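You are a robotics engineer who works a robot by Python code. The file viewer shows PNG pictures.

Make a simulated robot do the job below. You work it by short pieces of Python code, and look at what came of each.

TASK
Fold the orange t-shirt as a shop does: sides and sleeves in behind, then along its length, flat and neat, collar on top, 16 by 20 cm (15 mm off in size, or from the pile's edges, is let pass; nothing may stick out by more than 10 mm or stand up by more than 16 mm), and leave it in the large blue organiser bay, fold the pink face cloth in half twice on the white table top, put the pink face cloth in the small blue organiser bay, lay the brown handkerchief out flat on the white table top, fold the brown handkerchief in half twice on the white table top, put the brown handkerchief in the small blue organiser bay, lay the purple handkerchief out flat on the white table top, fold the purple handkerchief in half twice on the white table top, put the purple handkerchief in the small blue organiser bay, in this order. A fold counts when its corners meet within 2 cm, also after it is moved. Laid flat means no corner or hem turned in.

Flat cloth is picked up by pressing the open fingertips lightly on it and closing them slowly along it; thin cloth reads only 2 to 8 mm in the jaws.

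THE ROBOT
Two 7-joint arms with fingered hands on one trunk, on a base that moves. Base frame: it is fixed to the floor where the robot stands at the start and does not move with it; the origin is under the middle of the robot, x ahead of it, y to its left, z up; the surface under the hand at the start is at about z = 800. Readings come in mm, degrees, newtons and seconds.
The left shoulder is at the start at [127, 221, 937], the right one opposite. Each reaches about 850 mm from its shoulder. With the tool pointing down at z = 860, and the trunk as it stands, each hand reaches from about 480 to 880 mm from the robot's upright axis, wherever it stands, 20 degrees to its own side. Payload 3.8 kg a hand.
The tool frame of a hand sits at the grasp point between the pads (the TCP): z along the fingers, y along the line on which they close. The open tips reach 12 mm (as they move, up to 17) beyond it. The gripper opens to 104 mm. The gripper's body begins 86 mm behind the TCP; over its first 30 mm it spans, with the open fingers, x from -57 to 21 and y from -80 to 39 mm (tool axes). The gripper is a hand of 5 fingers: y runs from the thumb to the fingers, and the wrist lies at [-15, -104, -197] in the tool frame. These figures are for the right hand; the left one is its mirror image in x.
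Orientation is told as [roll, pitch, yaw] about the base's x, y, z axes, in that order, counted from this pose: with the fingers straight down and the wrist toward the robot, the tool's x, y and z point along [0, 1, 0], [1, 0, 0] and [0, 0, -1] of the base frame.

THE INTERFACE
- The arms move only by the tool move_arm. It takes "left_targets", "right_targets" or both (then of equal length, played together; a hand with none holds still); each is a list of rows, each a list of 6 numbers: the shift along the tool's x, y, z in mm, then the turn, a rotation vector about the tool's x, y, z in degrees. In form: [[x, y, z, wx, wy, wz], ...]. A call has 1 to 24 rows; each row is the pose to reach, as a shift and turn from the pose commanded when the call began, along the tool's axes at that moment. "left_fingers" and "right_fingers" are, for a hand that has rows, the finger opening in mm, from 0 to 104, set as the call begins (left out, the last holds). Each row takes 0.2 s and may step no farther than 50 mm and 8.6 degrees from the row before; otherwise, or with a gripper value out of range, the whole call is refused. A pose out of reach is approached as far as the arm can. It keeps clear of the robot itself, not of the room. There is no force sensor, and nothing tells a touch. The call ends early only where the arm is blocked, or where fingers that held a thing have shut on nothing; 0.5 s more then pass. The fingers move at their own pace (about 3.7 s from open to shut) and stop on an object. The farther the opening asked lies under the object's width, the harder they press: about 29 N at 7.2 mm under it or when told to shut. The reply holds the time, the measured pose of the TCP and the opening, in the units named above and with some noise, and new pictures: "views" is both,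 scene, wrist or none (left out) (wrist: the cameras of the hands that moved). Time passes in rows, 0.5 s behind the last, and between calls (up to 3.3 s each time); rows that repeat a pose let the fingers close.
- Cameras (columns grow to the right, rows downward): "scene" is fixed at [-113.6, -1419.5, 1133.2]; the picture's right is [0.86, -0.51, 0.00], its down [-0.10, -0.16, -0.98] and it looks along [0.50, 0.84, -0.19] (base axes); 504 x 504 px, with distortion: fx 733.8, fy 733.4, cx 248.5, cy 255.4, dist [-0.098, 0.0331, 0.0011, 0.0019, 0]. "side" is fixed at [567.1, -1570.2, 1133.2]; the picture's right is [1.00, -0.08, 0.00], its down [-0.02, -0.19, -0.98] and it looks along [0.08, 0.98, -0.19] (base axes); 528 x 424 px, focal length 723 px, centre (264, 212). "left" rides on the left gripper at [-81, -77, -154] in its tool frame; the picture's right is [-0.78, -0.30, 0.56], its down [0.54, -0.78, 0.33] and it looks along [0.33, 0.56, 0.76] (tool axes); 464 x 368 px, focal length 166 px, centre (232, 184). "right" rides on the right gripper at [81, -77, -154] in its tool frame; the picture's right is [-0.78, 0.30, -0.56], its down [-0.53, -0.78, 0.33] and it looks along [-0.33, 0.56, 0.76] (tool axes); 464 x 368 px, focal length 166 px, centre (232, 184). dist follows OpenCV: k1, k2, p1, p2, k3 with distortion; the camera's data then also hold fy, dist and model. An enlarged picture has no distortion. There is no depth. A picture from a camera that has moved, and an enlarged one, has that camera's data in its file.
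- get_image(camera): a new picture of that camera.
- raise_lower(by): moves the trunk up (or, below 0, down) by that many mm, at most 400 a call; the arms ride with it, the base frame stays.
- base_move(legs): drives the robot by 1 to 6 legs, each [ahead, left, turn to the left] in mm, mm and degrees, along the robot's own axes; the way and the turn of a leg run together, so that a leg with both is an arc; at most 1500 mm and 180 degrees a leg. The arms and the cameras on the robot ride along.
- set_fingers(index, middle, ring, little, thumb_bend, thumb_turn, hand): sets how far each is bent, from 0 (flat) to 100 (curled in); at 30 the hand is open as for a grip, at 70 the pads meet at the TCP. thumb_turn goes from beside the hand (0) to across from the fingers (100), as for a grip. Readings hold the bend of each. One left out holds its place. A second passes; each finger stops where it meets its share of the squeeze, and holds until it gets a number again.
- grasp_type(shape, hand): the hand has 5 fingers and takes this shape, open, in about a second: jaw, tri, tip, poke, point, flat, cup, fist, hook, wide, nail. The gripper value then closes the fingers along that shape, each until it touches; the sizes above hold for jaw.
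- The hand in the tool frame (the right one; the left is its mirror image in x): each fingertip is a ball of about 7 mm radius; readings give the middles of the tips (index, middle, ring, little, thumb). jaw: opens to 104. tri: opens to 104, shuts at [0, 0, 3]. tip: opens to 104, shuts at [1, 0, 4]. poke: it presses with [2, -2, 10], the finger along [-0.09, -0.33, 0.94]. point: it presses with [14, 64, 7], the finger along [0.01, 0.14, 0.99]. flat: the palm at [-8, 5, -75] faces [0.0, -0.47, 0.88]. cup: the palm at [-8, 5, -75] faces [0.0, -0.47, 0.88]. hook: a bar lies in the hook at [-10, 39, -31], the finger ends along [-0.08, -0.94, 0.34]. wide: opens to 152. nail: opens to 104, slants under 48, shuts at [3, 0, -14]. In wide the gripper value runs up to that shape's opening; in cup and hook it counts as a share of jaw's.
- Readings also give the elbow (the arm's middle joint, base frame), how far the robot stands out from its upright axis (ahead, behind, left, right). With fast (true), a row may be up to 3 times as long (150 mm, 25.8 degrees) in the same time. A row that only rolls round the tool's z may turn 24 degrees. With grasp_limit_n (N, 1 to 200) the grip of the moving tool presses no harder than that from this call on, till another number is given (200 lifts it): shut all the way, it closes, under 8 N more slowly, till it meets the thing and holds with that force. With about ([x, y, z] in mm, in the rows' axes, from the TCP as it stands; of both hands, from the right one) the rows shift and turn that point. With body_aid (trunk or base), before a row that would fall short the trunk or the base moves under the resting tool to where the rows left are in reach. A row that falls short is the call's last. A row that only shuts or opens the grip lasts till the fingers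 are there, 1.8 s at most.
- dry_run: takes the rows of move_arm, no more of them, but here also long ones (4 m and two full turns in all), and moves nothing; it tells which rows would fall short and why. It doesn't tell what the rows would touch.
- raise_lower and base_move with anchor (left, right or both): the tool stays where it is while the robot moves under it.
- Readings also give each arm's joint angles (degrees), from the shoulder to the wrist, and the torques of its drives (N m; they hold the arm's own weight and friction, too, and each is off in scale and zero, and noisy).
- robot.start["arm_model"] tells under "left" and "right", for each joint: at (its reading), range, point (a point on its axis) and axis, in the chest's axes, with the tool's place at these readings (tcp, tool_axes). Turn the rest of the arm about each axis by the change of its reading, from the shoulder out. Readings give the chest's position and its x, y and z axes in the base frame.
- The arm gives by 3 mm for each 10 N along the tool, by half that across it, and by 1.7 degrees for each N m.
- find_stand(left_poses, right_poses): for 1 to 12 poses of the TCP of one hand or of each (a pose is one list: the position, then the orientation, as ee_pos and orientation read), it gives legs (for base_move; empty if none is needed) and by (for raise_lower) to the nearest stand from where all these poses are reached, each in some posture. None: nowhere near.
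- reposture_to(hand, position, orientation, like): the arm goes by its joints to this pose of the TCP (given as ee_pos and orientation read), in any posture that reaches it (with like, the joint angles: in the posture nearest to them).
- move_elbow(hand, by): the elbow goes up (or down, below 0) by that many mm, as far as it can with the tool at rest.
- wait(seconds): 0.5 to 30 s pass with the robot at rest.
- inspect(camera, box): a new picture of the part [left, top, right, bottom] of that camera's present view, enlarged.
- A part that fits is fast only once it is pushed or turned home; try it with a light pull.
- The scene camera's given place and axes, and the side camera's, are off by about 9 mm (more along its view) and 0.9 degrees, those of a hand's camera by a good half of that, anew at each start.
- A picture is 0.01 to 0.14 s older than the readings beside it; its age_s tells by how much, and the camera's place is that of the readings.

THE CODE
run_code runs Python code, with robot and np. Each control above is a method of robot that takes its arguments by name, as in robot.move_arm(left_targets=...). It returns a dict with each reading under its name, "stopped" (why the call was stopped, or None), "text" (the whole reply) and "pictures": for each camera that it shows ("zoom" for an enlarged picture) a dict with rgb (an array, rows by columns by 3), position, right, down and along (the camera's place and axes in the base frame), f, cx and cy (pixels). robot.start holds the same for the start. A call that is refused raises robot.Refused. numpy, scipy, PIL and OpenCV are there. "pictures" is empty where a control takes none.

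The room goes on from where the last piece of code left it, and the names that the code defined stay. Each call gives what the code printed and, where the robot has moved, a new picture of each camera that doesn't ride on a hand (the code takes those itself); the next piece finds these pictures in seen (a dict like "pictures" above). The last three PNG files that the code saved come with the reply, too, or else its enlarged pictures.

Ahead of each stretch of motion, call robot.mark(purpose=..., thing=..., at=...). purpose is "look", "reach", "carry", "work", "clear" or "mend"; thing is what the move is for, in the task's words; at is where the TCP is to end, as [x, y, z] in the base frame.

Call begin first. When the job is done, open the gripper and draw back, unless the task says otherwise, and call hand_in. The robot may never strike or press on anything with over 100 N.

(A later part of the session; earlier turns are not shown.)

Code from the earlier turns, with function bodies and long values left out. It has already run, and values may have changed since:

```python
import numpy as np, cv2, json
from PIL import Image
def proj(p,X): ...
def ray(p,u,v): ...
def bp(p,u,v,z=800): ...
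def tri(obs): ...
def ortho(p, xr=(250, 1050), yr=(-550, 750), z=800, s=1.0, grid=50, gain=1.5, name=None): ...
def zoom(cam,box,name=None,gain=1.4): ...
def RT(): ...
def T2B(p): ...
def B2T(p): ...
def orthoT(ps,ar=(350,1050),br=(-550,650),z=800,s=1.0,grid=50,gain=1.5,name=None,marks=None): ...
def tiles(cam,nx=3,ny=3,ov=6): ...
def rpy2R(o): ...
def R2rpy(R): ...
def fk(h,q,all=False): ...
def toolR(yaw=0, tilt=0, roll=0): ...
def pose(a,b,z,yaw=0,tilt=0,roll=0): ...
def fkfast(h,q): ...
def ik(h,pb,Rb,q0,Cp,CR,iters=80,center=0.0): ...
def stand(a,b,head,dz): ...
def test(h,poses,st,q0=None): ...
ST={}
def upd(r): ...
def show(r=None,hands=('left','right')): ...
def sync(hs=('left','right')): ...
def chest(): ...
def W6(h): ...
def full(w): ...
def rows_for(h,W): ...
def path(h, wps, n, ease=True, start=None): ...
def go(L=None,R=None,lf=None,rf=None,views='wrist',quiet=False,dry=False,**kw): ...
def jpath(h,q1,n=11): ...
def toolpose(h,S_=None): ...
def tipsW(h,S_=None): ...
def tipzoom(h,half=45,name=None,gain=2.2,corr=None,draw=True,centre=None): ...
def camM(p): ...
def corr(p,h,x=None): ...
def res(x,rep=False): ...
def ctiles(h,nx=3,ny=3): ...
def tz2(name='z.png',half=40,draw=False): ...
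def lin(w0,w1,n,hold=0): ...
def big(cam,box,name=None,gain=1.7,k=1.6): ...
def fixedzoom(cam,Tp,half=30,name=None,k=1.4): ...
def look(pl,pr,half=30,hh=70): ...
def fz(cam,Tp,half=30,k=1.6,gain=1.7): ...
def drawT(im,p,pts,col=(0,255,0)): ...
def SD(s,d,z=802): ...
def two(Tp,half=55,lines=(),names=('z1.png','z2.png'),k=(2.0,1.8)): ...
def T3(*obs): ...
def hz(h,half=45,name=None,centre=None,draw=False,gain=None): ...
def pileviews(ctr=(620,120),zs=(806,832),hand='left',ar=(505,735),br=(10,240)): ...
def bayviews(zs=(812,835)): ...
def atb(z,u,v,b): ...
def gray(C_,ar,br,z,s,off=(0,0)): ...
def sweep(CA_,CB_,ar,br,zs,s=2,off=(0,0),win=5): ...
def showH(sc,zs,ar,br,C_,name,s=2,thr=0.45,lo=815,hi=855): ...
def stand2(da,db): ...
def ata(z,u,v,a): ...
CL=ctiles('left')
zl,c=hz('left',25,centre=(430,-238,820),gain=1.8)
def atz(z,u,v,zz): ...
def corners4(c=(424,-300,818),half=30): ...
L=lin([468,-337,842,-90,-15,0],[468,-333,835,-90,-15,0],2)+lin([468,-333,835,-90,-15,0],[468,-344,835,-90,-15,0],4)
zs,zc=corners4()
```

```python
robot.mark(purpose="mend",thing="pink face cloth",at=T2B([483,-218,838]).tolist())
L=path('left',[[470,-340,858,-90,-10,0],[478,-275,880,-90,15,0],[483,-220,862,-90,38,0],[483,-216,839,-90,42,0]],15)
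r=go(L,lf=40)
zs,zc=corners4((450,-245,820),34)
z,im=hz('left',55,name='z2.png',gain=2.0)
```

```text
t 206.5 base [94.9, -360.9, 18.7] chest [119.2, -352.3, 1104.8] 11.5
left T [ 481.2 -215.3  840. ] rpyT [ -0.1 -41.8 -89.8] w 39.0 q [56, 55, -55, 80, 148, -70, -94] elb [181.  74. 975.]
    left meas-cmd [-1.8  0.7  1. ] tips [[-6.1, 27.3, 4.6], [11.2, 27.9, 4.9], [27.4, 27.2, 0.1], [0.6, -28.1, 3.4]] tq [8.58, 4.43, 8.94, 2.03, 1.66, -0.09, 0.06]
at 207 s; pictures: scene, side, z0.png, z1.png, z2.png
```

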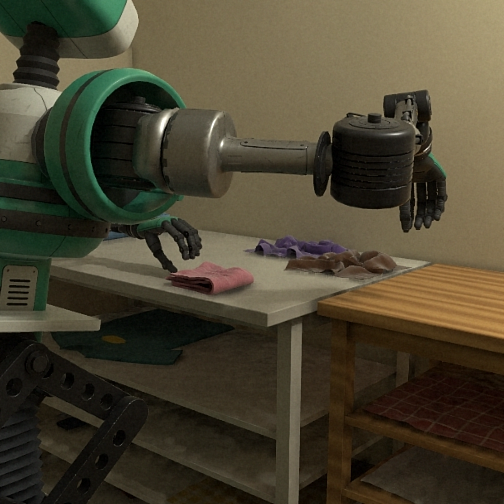

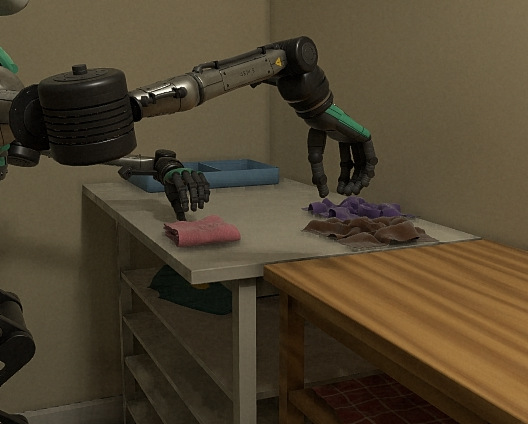

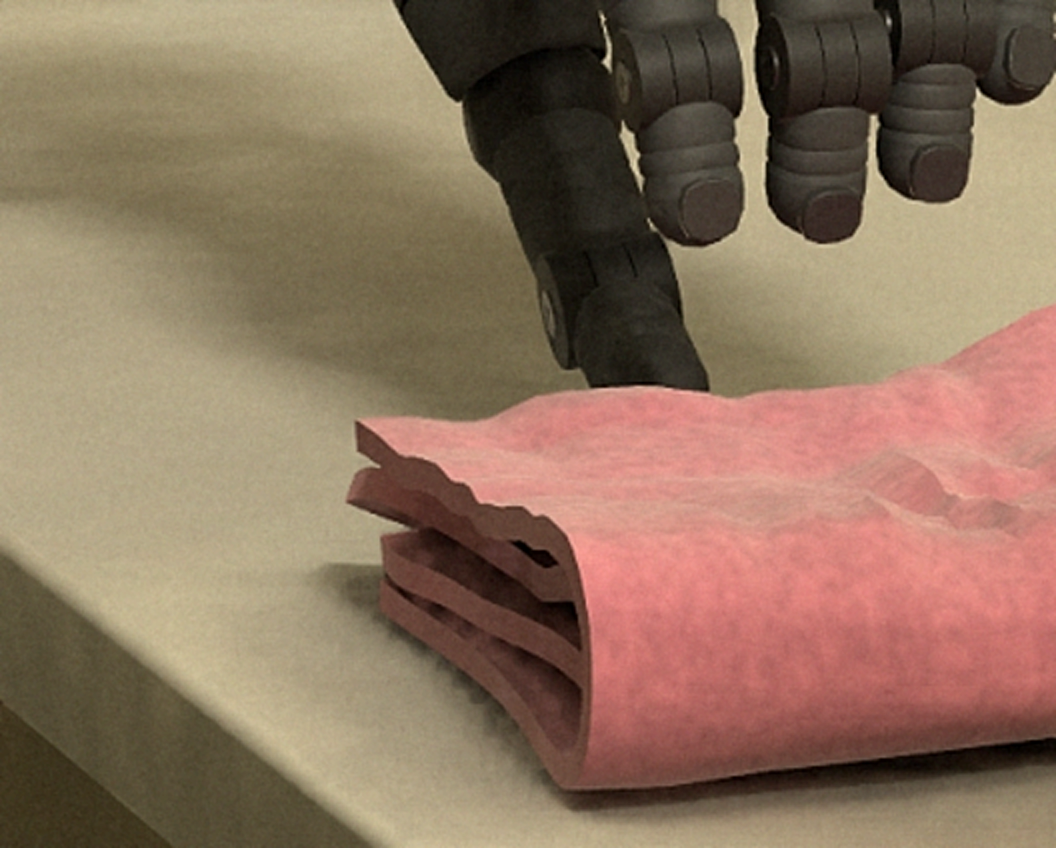

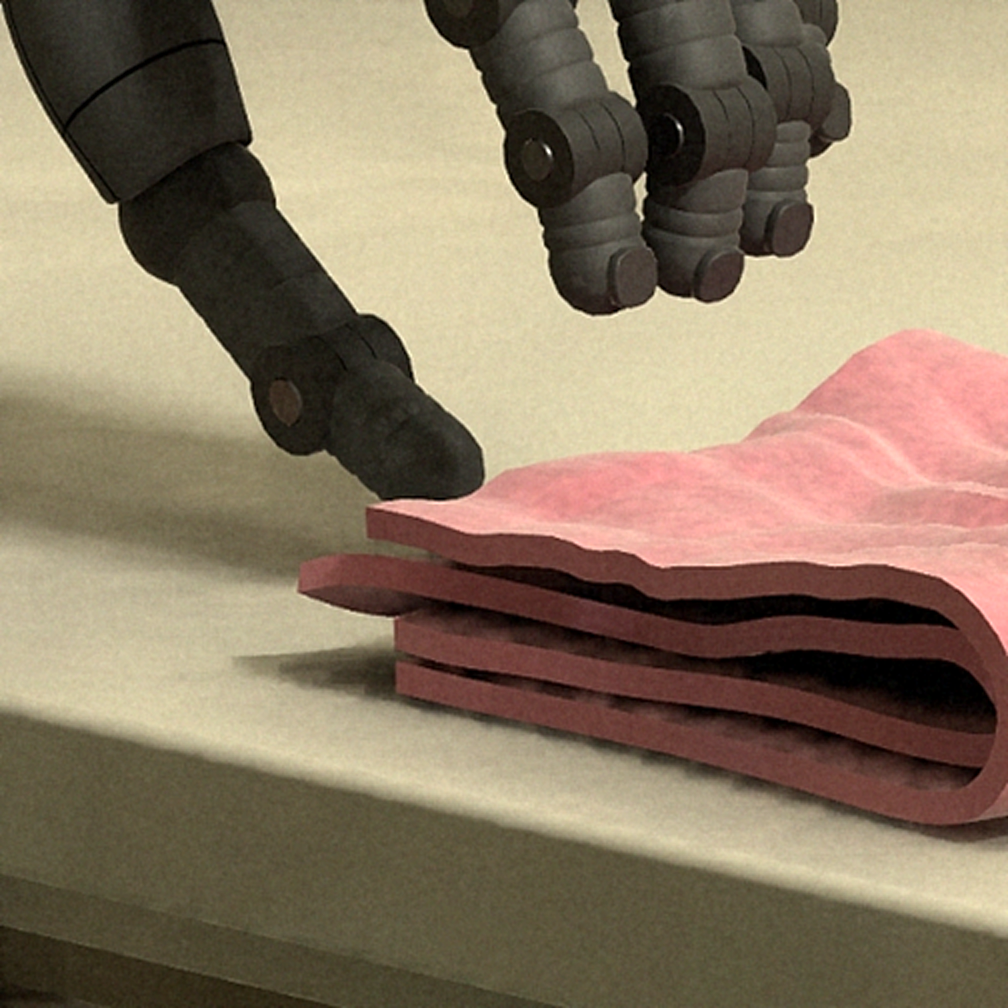

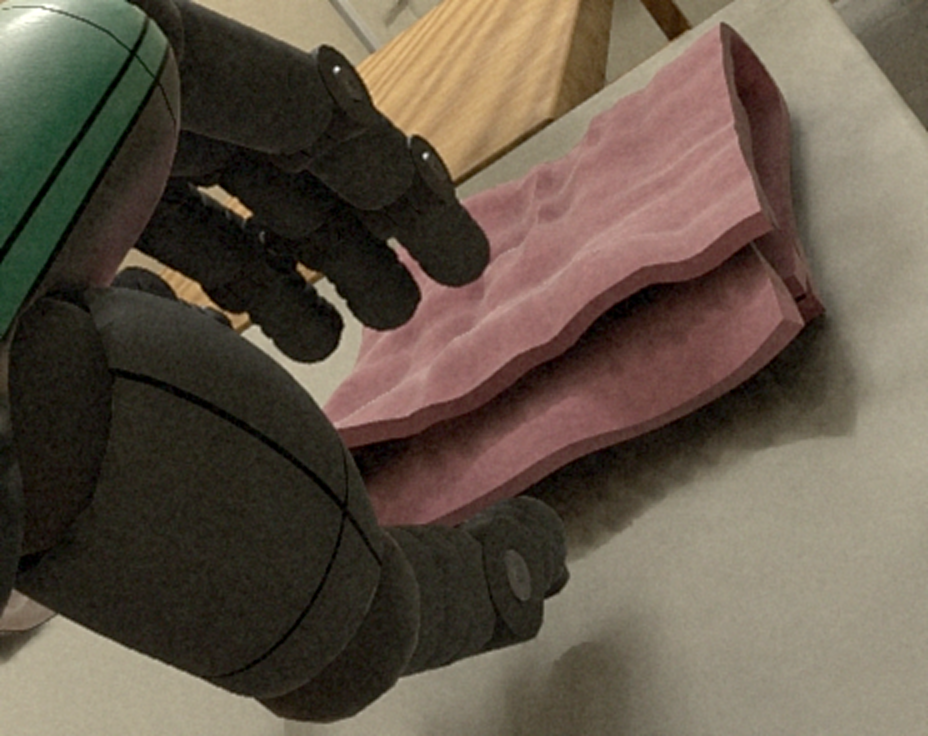

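```python
CL2=ctiles('left'); print(B2T(CL[0]['position']),B2T(CL2[0]['position']))
ims=[orthoT(c,ar=(415,545),br=(-290,-200),s=5,z=z,grid=10,gain=1.8) for z in (815,) for c in (CL,CL2)]+[orthoT(c,ar=(415,545),br=(-290,-200),s=5,z=z,grid=10,gain=1.8) for z in (830,) for c in (CL,CL2)]
Image.fromarray(np.hstack(ims)).save('z2.png')
T3((zs,790+33,200-0),(zc,718,275)); T3((zs,710,205),(zc,630,278))
R_=toolR(-90,42,0); print(np.round(B2T(np.array(ST['left_ee_pos'])+np.array(ST['left_fingertips'])@R_.T),1))
```

```text
[ 408.40282769 -130.50536777 1027.03319713] [400.39754563 -56.6493454  905.64474629]
[ 490.2 -246.6  848.6] [array([-0.7,  5.9]), array([ 0.5, -6.1])]
[ 474.8 -244.7  849.4] [array([-0.5,  1.1]), array([ 0.7, -1.4])]
[[ 475.1 -238.7  854.8]
 [ 492.4 -239.3  855. ]
 [ 508.6 -235.6  858.1]
 [ 522.9 -230.3  869.1]
 [ 481.8 -196.7  818.7]]
at 207 s; pictures: z2.png
```

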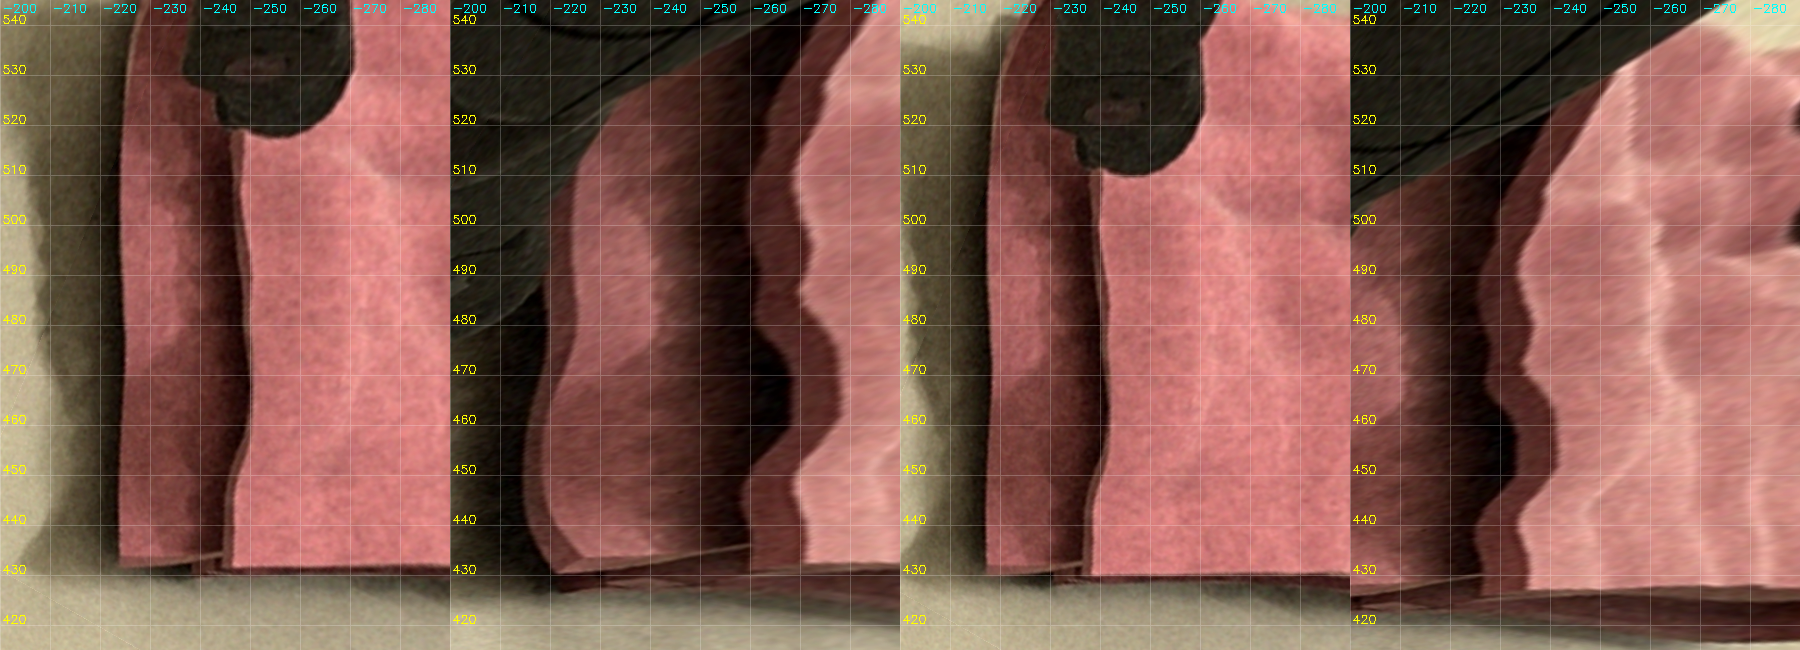

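```python
L=path('left',[[483,-230,843,-90,22,0],[483,-238,835,-90,13,0],[483,-238,822,-90,12,0]],8)
r=go(L,lf=36)
zs,zc=corners4((450,-245,820),30)
z,im=hz('left',45,name='z2.png',gain=2.2)
```

```text
t 208.5 base [94.9, -360.9, 18.7] chest [119.3, -352.2, 1104.8] 11.5
left T [ 481.5 -237.1  823.7] rpyT [  0.1 -11.9 -89.7] w 36.5 q [71, 54, -66, 92, 116, -64, -66] elb [ 210.   69. 1009.]
    left meas-cmd [-1.5  0.9  1.7] tips [[-5.7, 24.3, 3.7], [10.9, 25.4, 3.9], [27.0, 26.1, -0.3], [-0.4, -25.1, 2.9]] tq [8.49, 2.07, 9.58, 1.31, 0.89, 0.22, -0.04]
at 208 s; pictures: scene, side, z0.png, z1.png, z2.png
```

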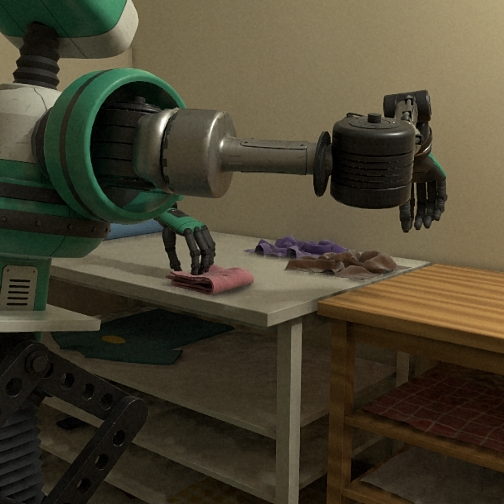

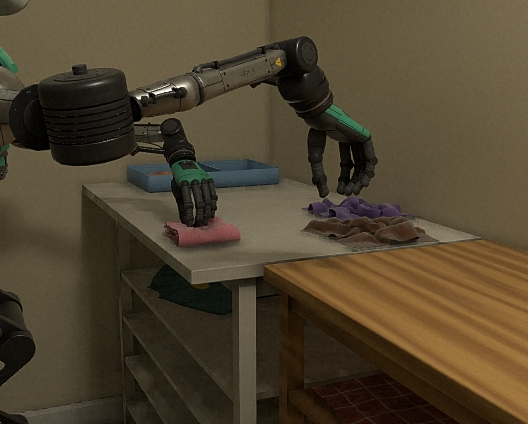

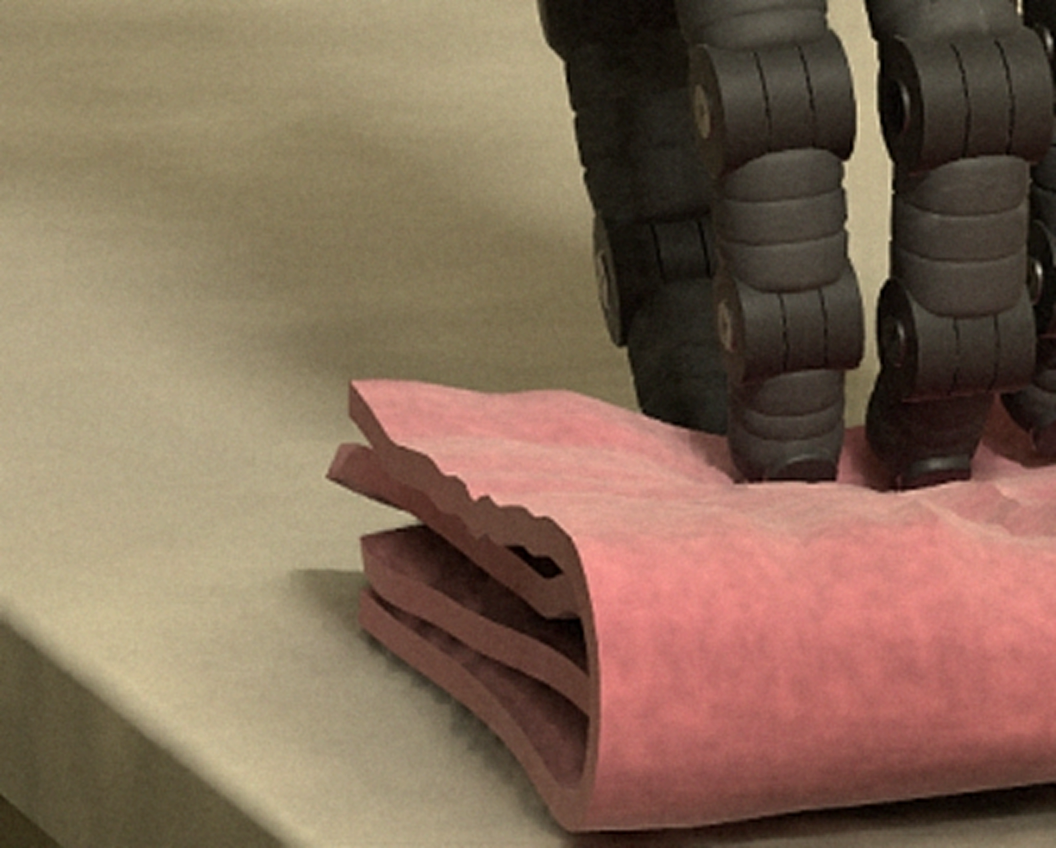

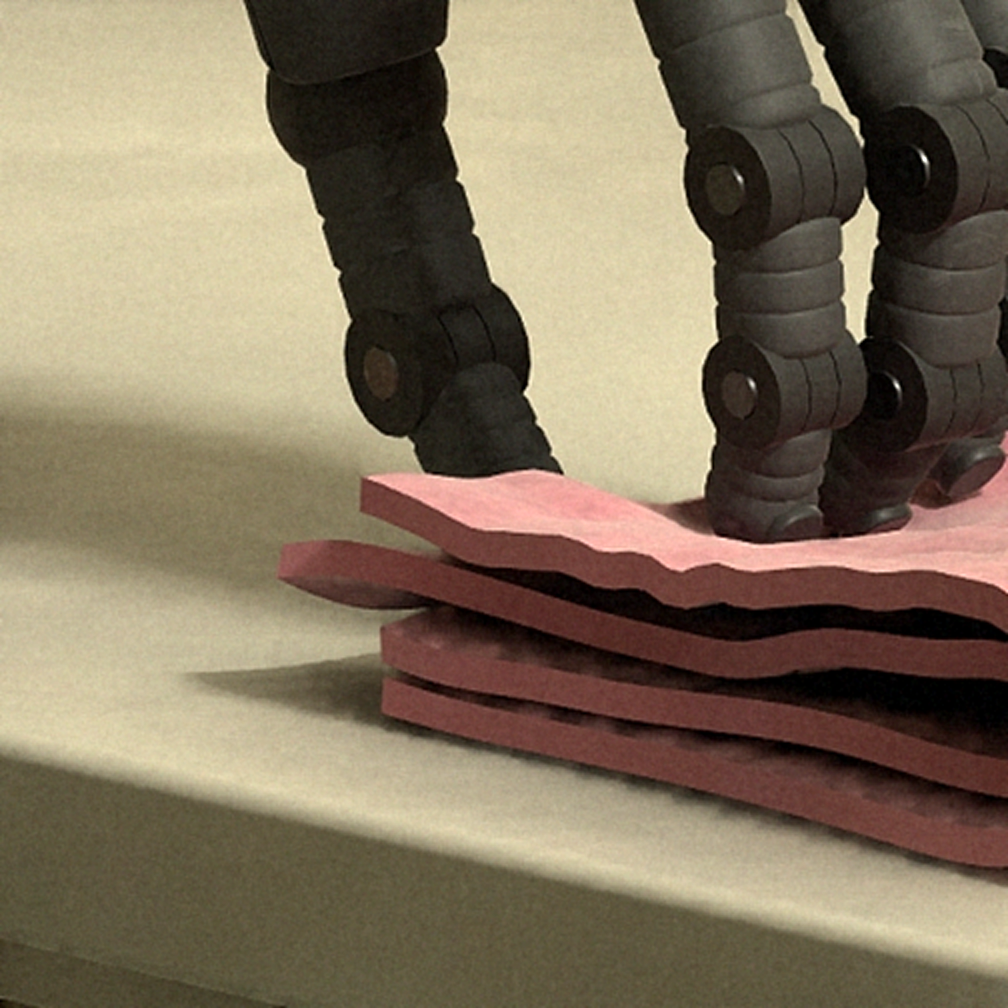

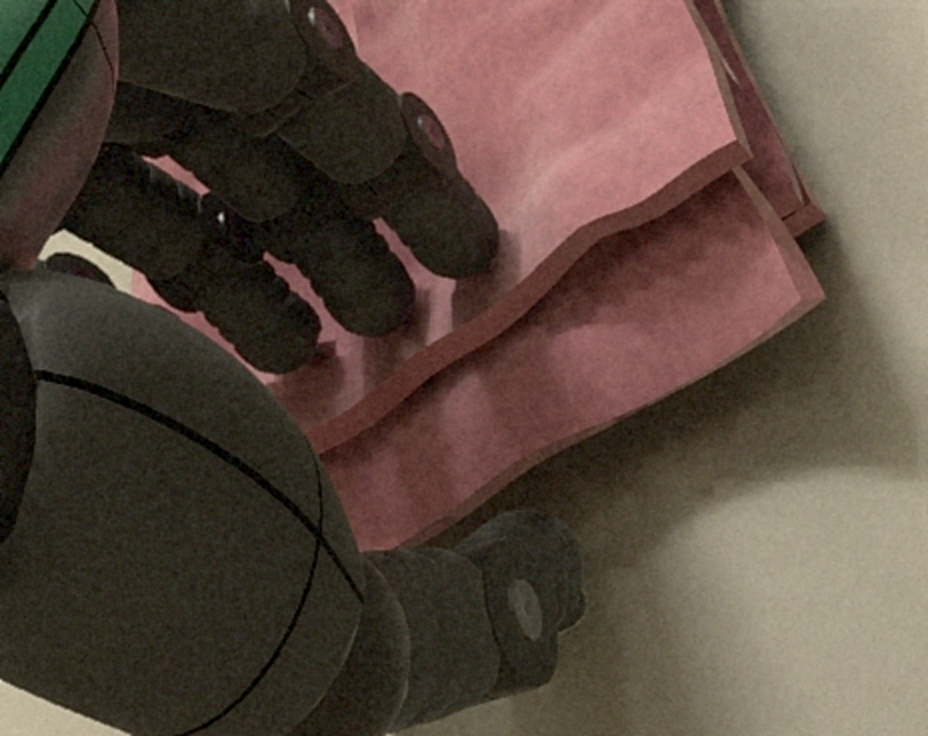

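```python
CL3=ctiles('left'); print(B2T(CL3[0]['position']))
ims=[orthoT(CL3,ar=(415,545),br=(-290,-200),s=5,z=z,grid=10,gain=2.2) for z in (812,818,824)]
Image.fromarray(np.hstack(ims)).save('z2.png')
R_=toolR(-90,12,0); print(np.round(B2T(np.array(ST['left_ee_pos'])+np.array(ST['left_fingertips'])@R_.T),1))
```

```text
[ 400.29468118 -132.57612748  959.2330173 ]
[[ 475.8 -261.6  825.1]
 [ 492.4 -262.7  825.2]
 [ 508.5 -262.5  829.4]
 [ 523.9 -262.1  841.6]
 [ 481.1 -213.1  815.6]]
at 208 s; pictures: z2.png
```

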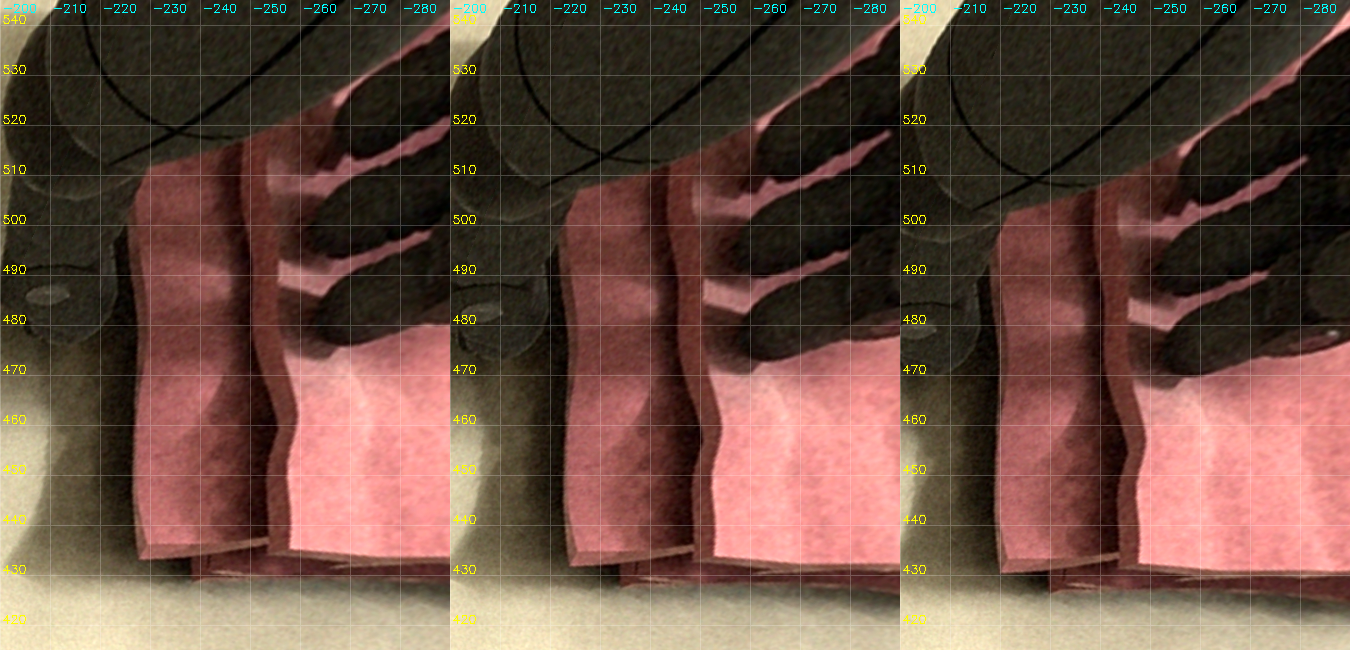

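```python
L=[[483,-239,820,-90,12,0]]+lin([483,-239,820,-90,12,0],[483,-246,821,-90,12,0],2)+lin([483,-246,821,-90,12,0],[483,-256.5,825,-90,6,0],4,hold=2)
r=go(L,lf=0)
r=go(L=path('left',[[483,-259,838,-90,6,0],[483,-266,854,-90,6,0]],3,ease=False))
zs,zc=corners4((450,-275,830),36)
z,im=hz('left',60,name='z2.png',gain=2.2)
```

```text
t 210.7 base [94.9, -360.9, 18.7] chest [118.9, -352.3, 1105.2] 11.4
left T [ 481.2 -255.6  827.5] rpyT [  0.1  -6.  -89.8] w 0.0 q [76, 51, -70, 94, 110, -64, -58] elb [ 226.   58. 1018.]
    left meas-cmd [-1.8  0.9  2.5] tips [[-3.8, 4.8, 5.1], [12.1, 4.5, 4.5], [26.8, 0.8, -0.9], [0.4, -13.4, 4.0]] tq [8.21, 2.32, 8.48, 0.89, 0.42, 0.21, -0.03]
t 211.8 base [94.9, -360.9, 18.7] chest [119.2, -352.3, 1105.1] 11.4
left T [ 481.8 -265.6  855.1] rpyT [ -0.   -5.9 -89.7] w 0.0 q [78, 50, -69, 95, 109, -66, -54] elb [ 233.   56. 1026.]
    left meas-cmd [-1.2  0.4  1.1] tips [[-6.0, 5.2, 4.8], [14.7, 4.1, 4.1], [26.8, 0.8, -0.9], [-0.7, -12.5, 3.9]] tq [9.68, 1.07, 10.06, 1.32, 0.85, 0.36, 0.05]
at 212 s; pictures: scene, side, z0.png, z1.png, z2.png
```

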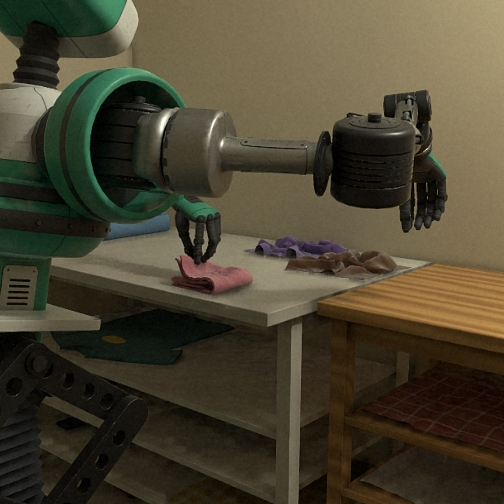

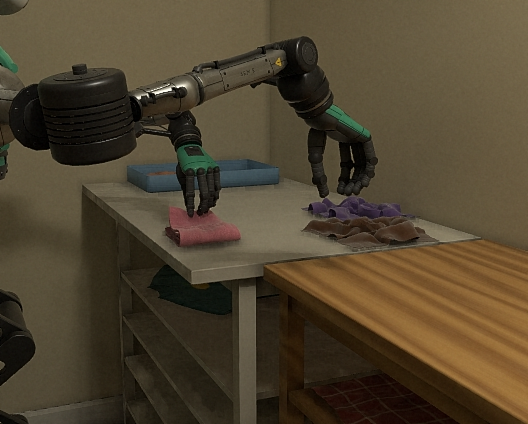

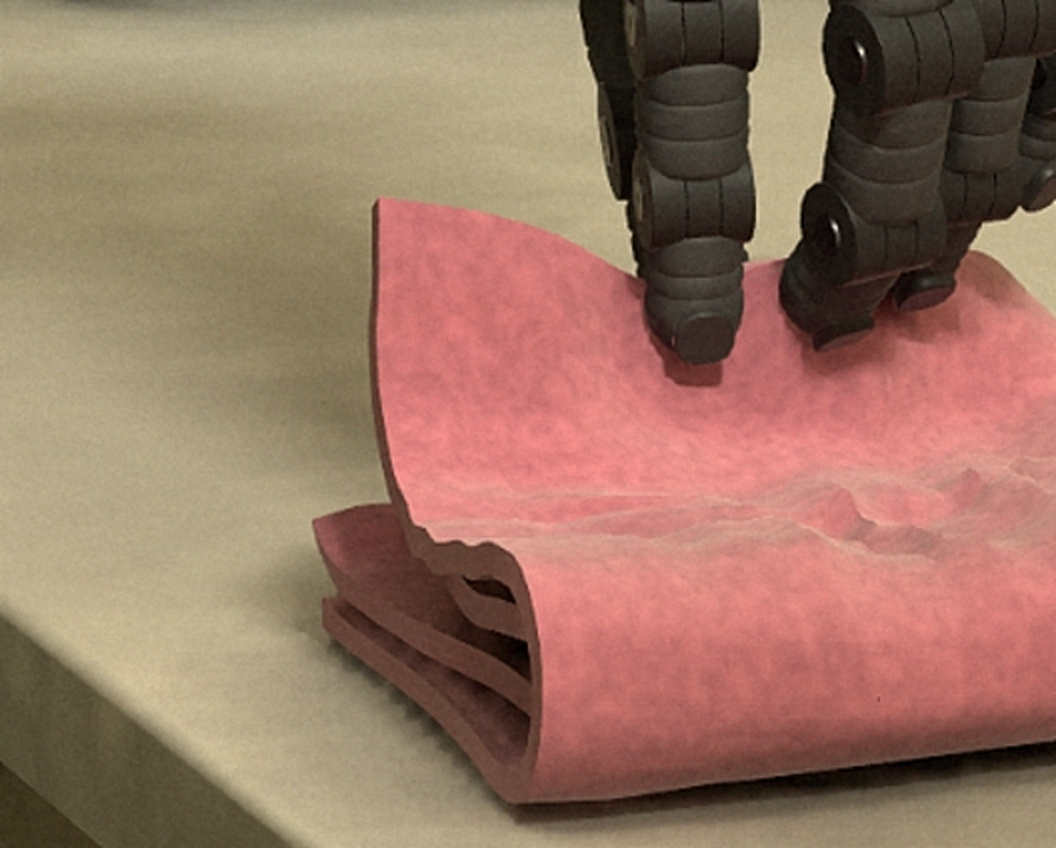

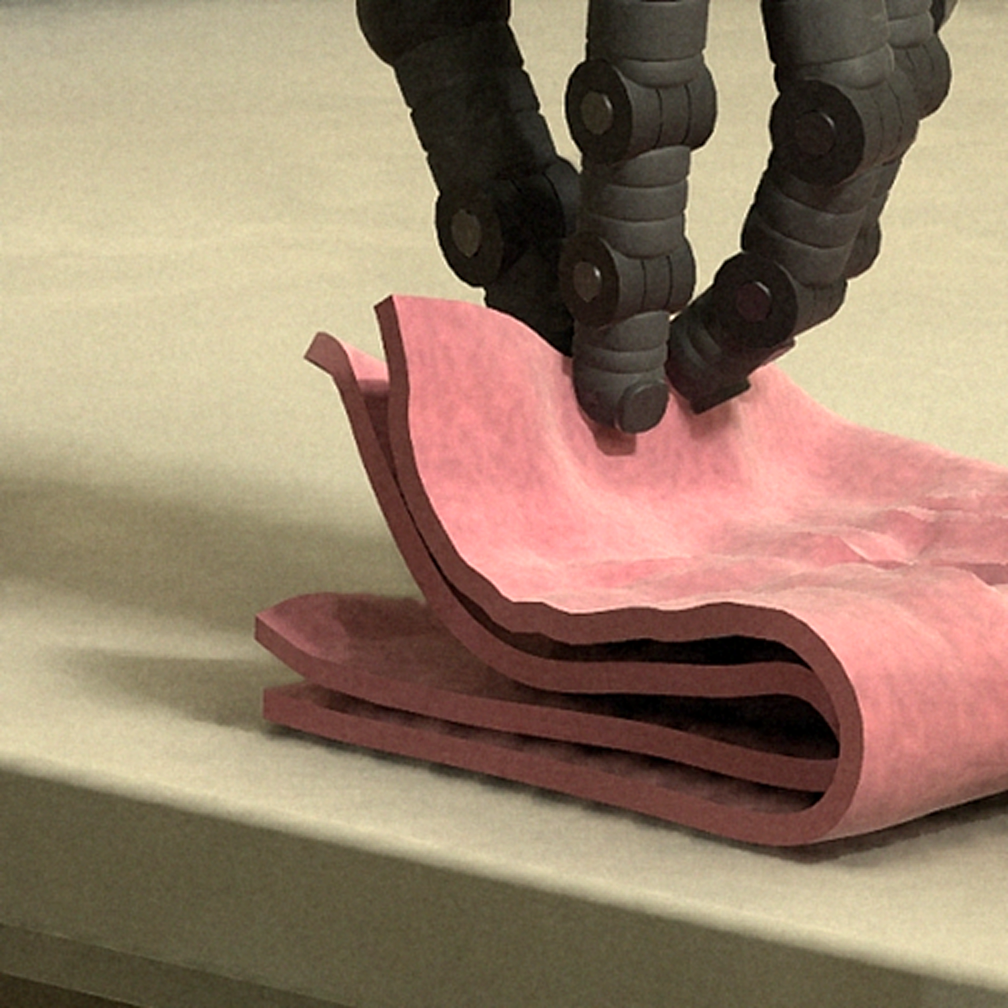

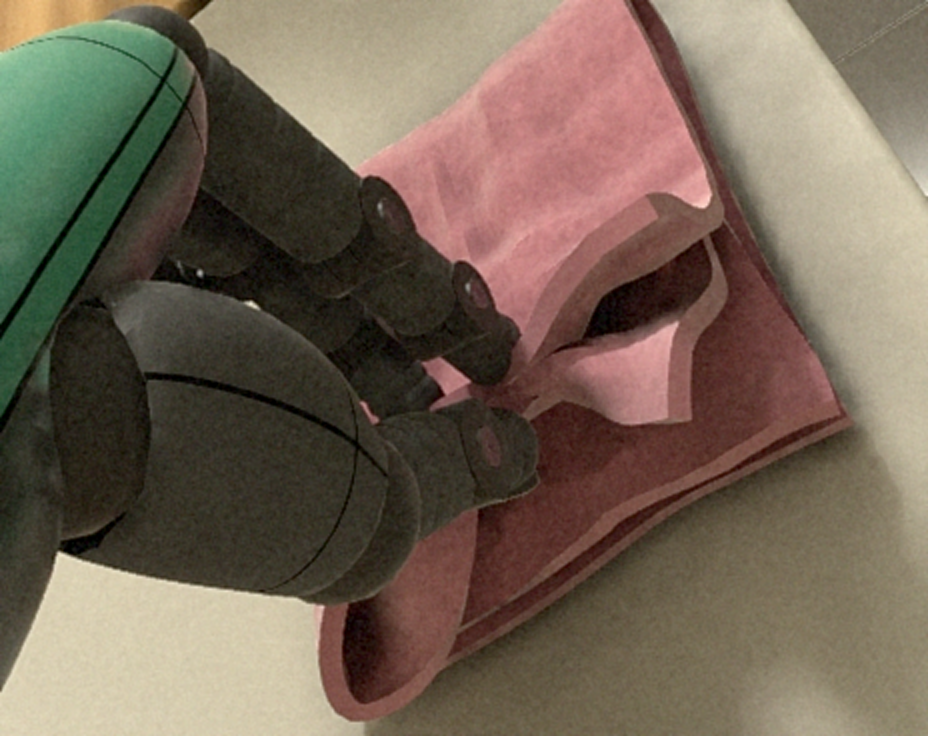

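```python
r=go(L=path('left',[[483,-292,880,-90,8,0],[483,-325,897,-90,10,0]],6))
zs,zc=corners4((450,-300,845),40)
```

```text
t 213.4 base [94.9, -360.9, 18.7] chest [119.4, -352.3, 1104.7] 11.5
left T [ 481.9 -324.7  897.7] rpyT [  0.   -9.7 -89.9] w 0.0 q [82, 44, -69, 96, 110, -64, -47] elb [ 256.   34. 1033.]
    left meas-cmd [-1.1  0.3  0.7] tips [[-6.3, 6.3, 4.1], [14.7, 4.1, 4.1], [26.8, 0.8, -0.9], [-0.7, -12.5, 3.9]] tq [9.97, 0.86, 10.44, 1.1, 0.87, 0.41, 0.05]
at 214 s; pictures: scene, side, z0.png, z1.png
```

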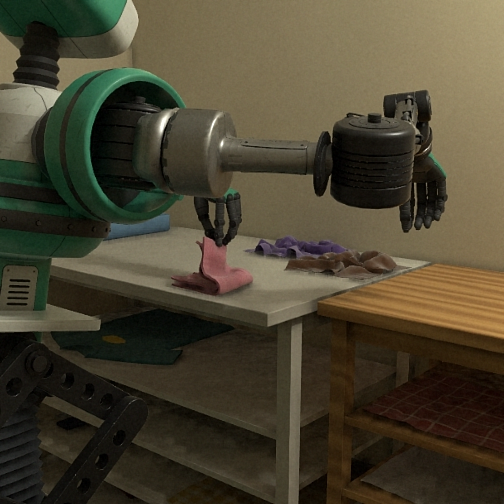

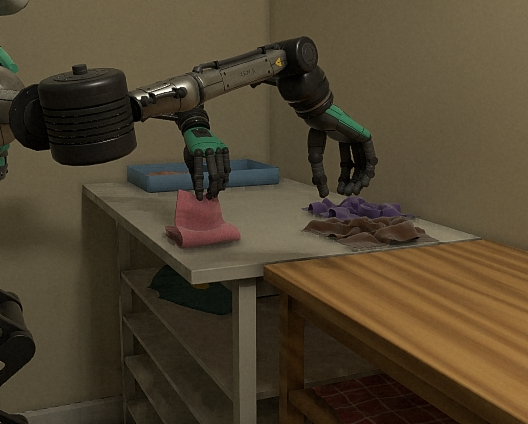

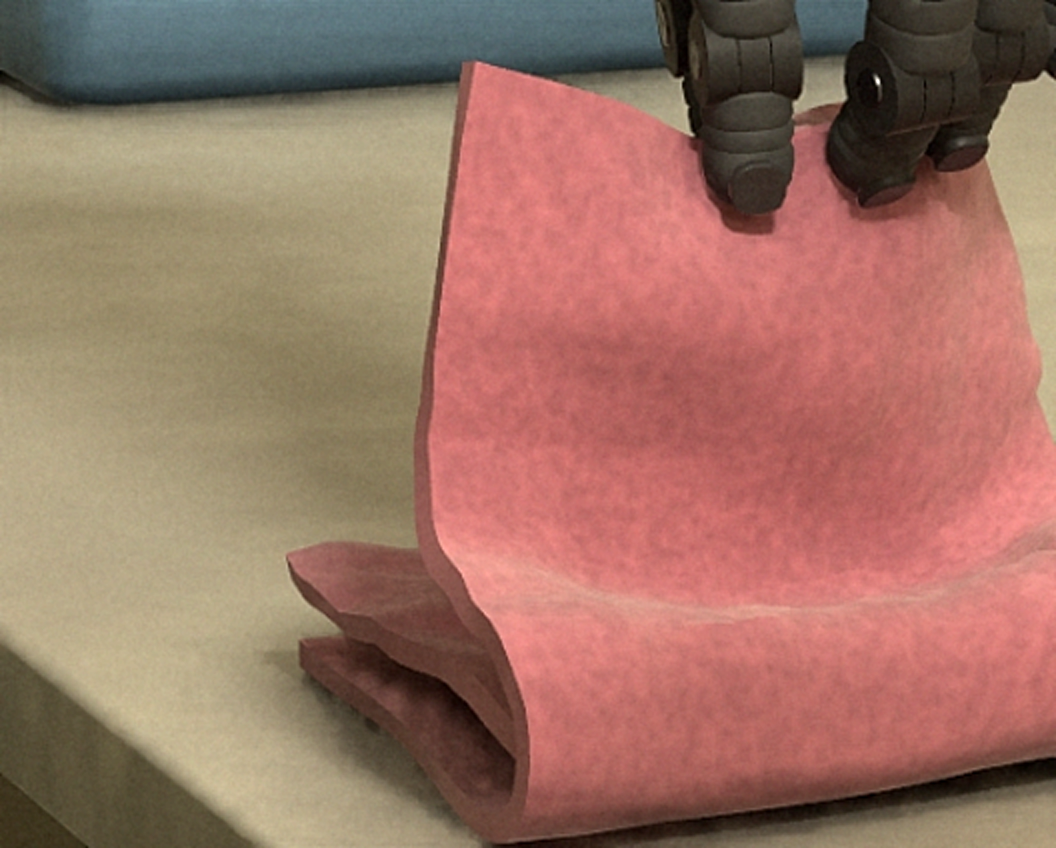

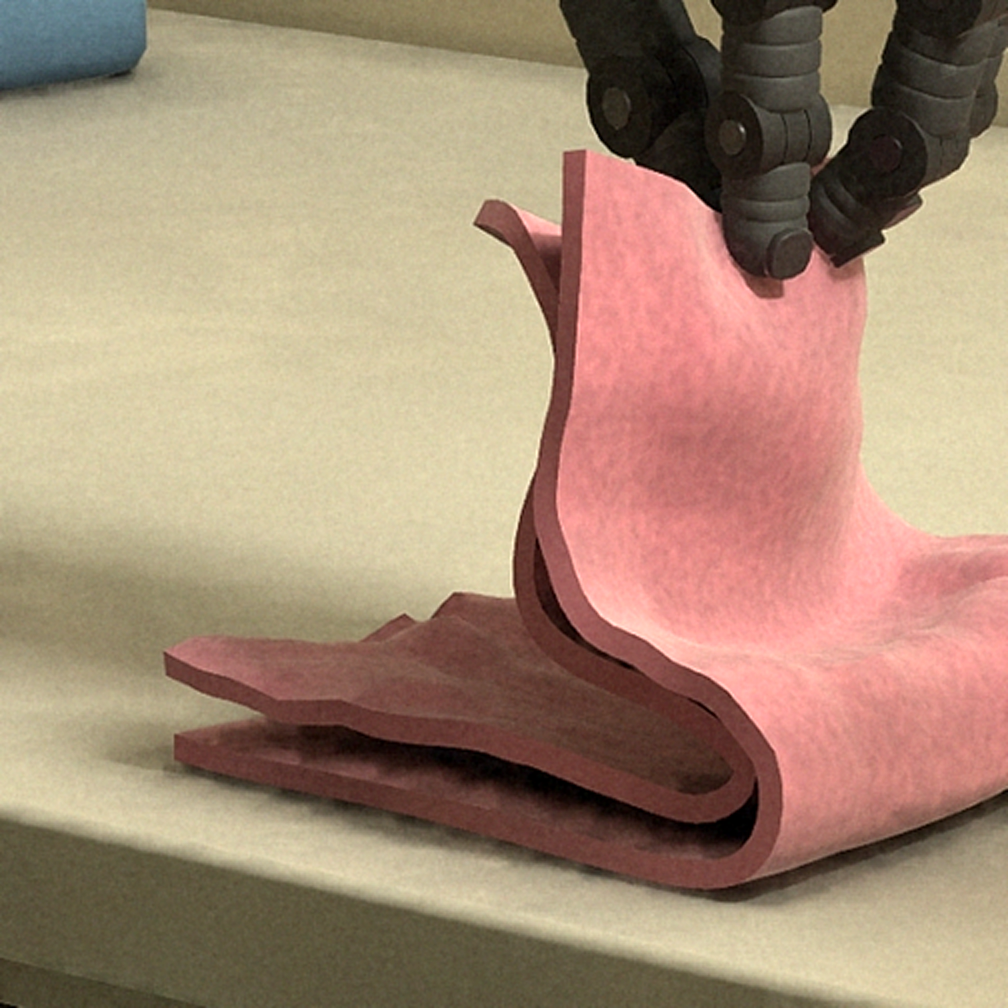

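```python
r=go(L=path('left',[[483,-365,928,-90,8,0],[483,-400,922,-90,4,0],[483,-425,903,-90,0,0]],8))
zs,zc=corners4((450,-335,850),50)
```

```text
t 215.8 base [94.9, -360.9, 18.7] chest [119.3, -352.1, 1104.7] 11.5
left T [ 481.5 -424.4  903.6] rpyT [  0.2   0.1 -90. ] w 0.0 q [92, 25, -77, 88, 99, -67, -32] elb [ 310.  -52. 1057.]
    left meas-cmd [-1.5  0.6  0.6] tips [[-5.4, 5.1, 6.1], [14.1, 3.2, 3.6], [26.8, 0.8, -0.9], [-0.7, -12.5, 3.9]] tq [10.54, -0.2, 10.5, 0.93, 0.57, 0.53, 0.0]
at 216 s; pictures: scene, side, z0.png, z1.png
```

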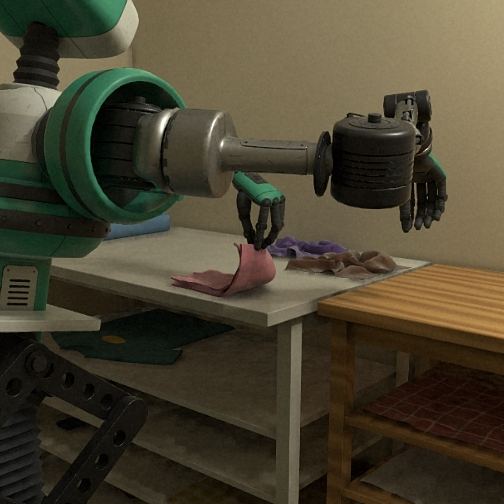

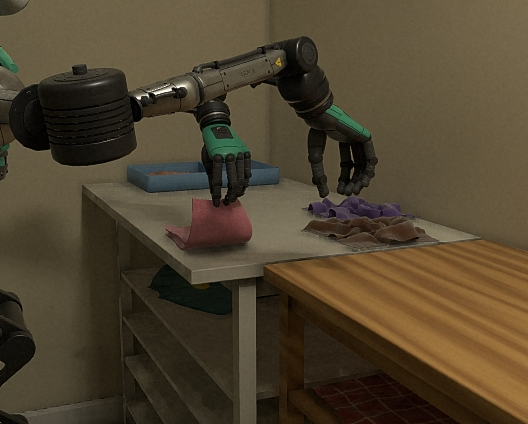

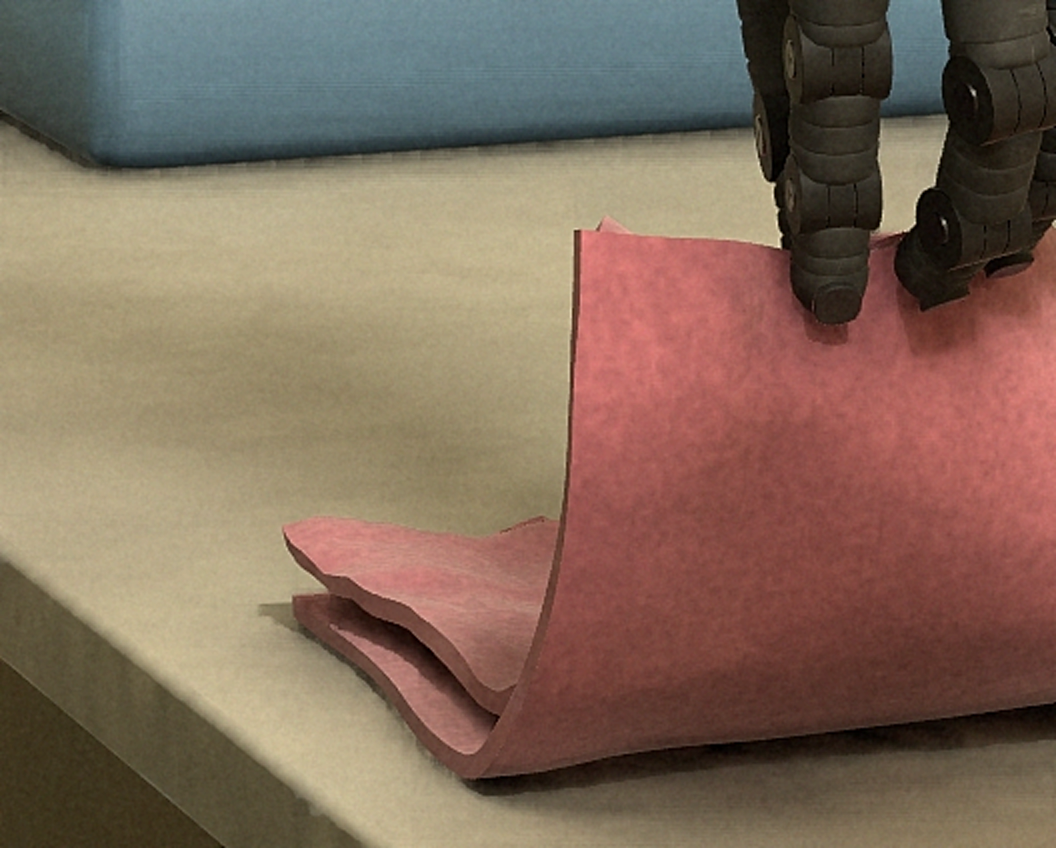

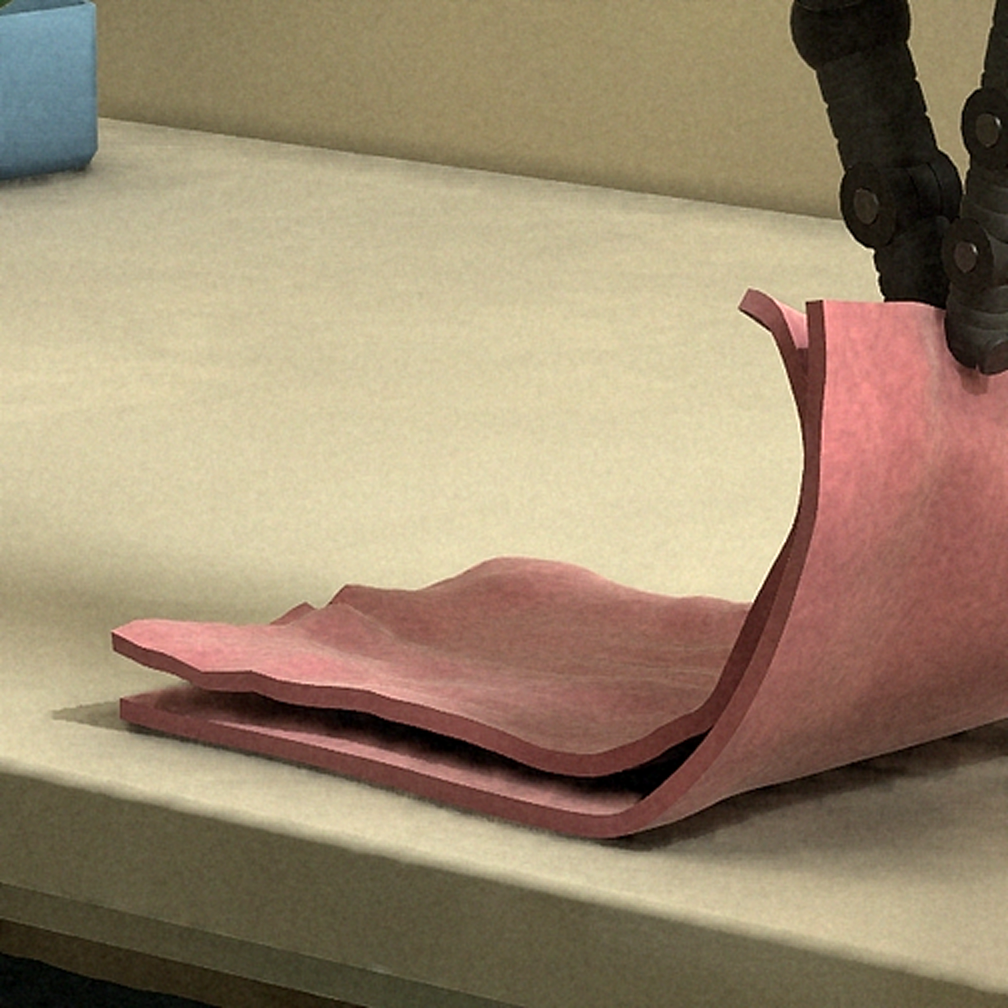

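```python
r=go(L=path('left',[[483,-415,888,-90,8,0],[483,-375,890,-90,18,0],[483,-320,880,-90,28,0],[483,-287,858,-90,34,0],[483,-270,839,-90,35,0]],14))
zs,zc=corners4((440,-290,820),34)
z,im=hz('left',60,name='z2.png',gain=2.0)
```

```text
t 218.9 base [94.9, -360.9, 18.7] chest [119.2, -352.1, 1104.4] 11.5
left T [ 480.9 -268.7  839.7] rpyT [  0.  -34.8 -89.7] w 0.0 q [57, 51, -54, 87, 134, -62, -82] elb [194.  61. 967.]
    left meas-cmd [-2.1  1.3  0.7] tips [[-6.0, 6.6, 5.0], [8.9, 5.3, 5.3], [26.8, 0.8, -0.9], [-0.4, -11.2, 3.8]] tq [8.84, 3.32, 9.22, 2.03, 1.43, 0.08, 0.07]
at 219 s; pictures: scene, side, z0.png, z1.png, z2.png
```

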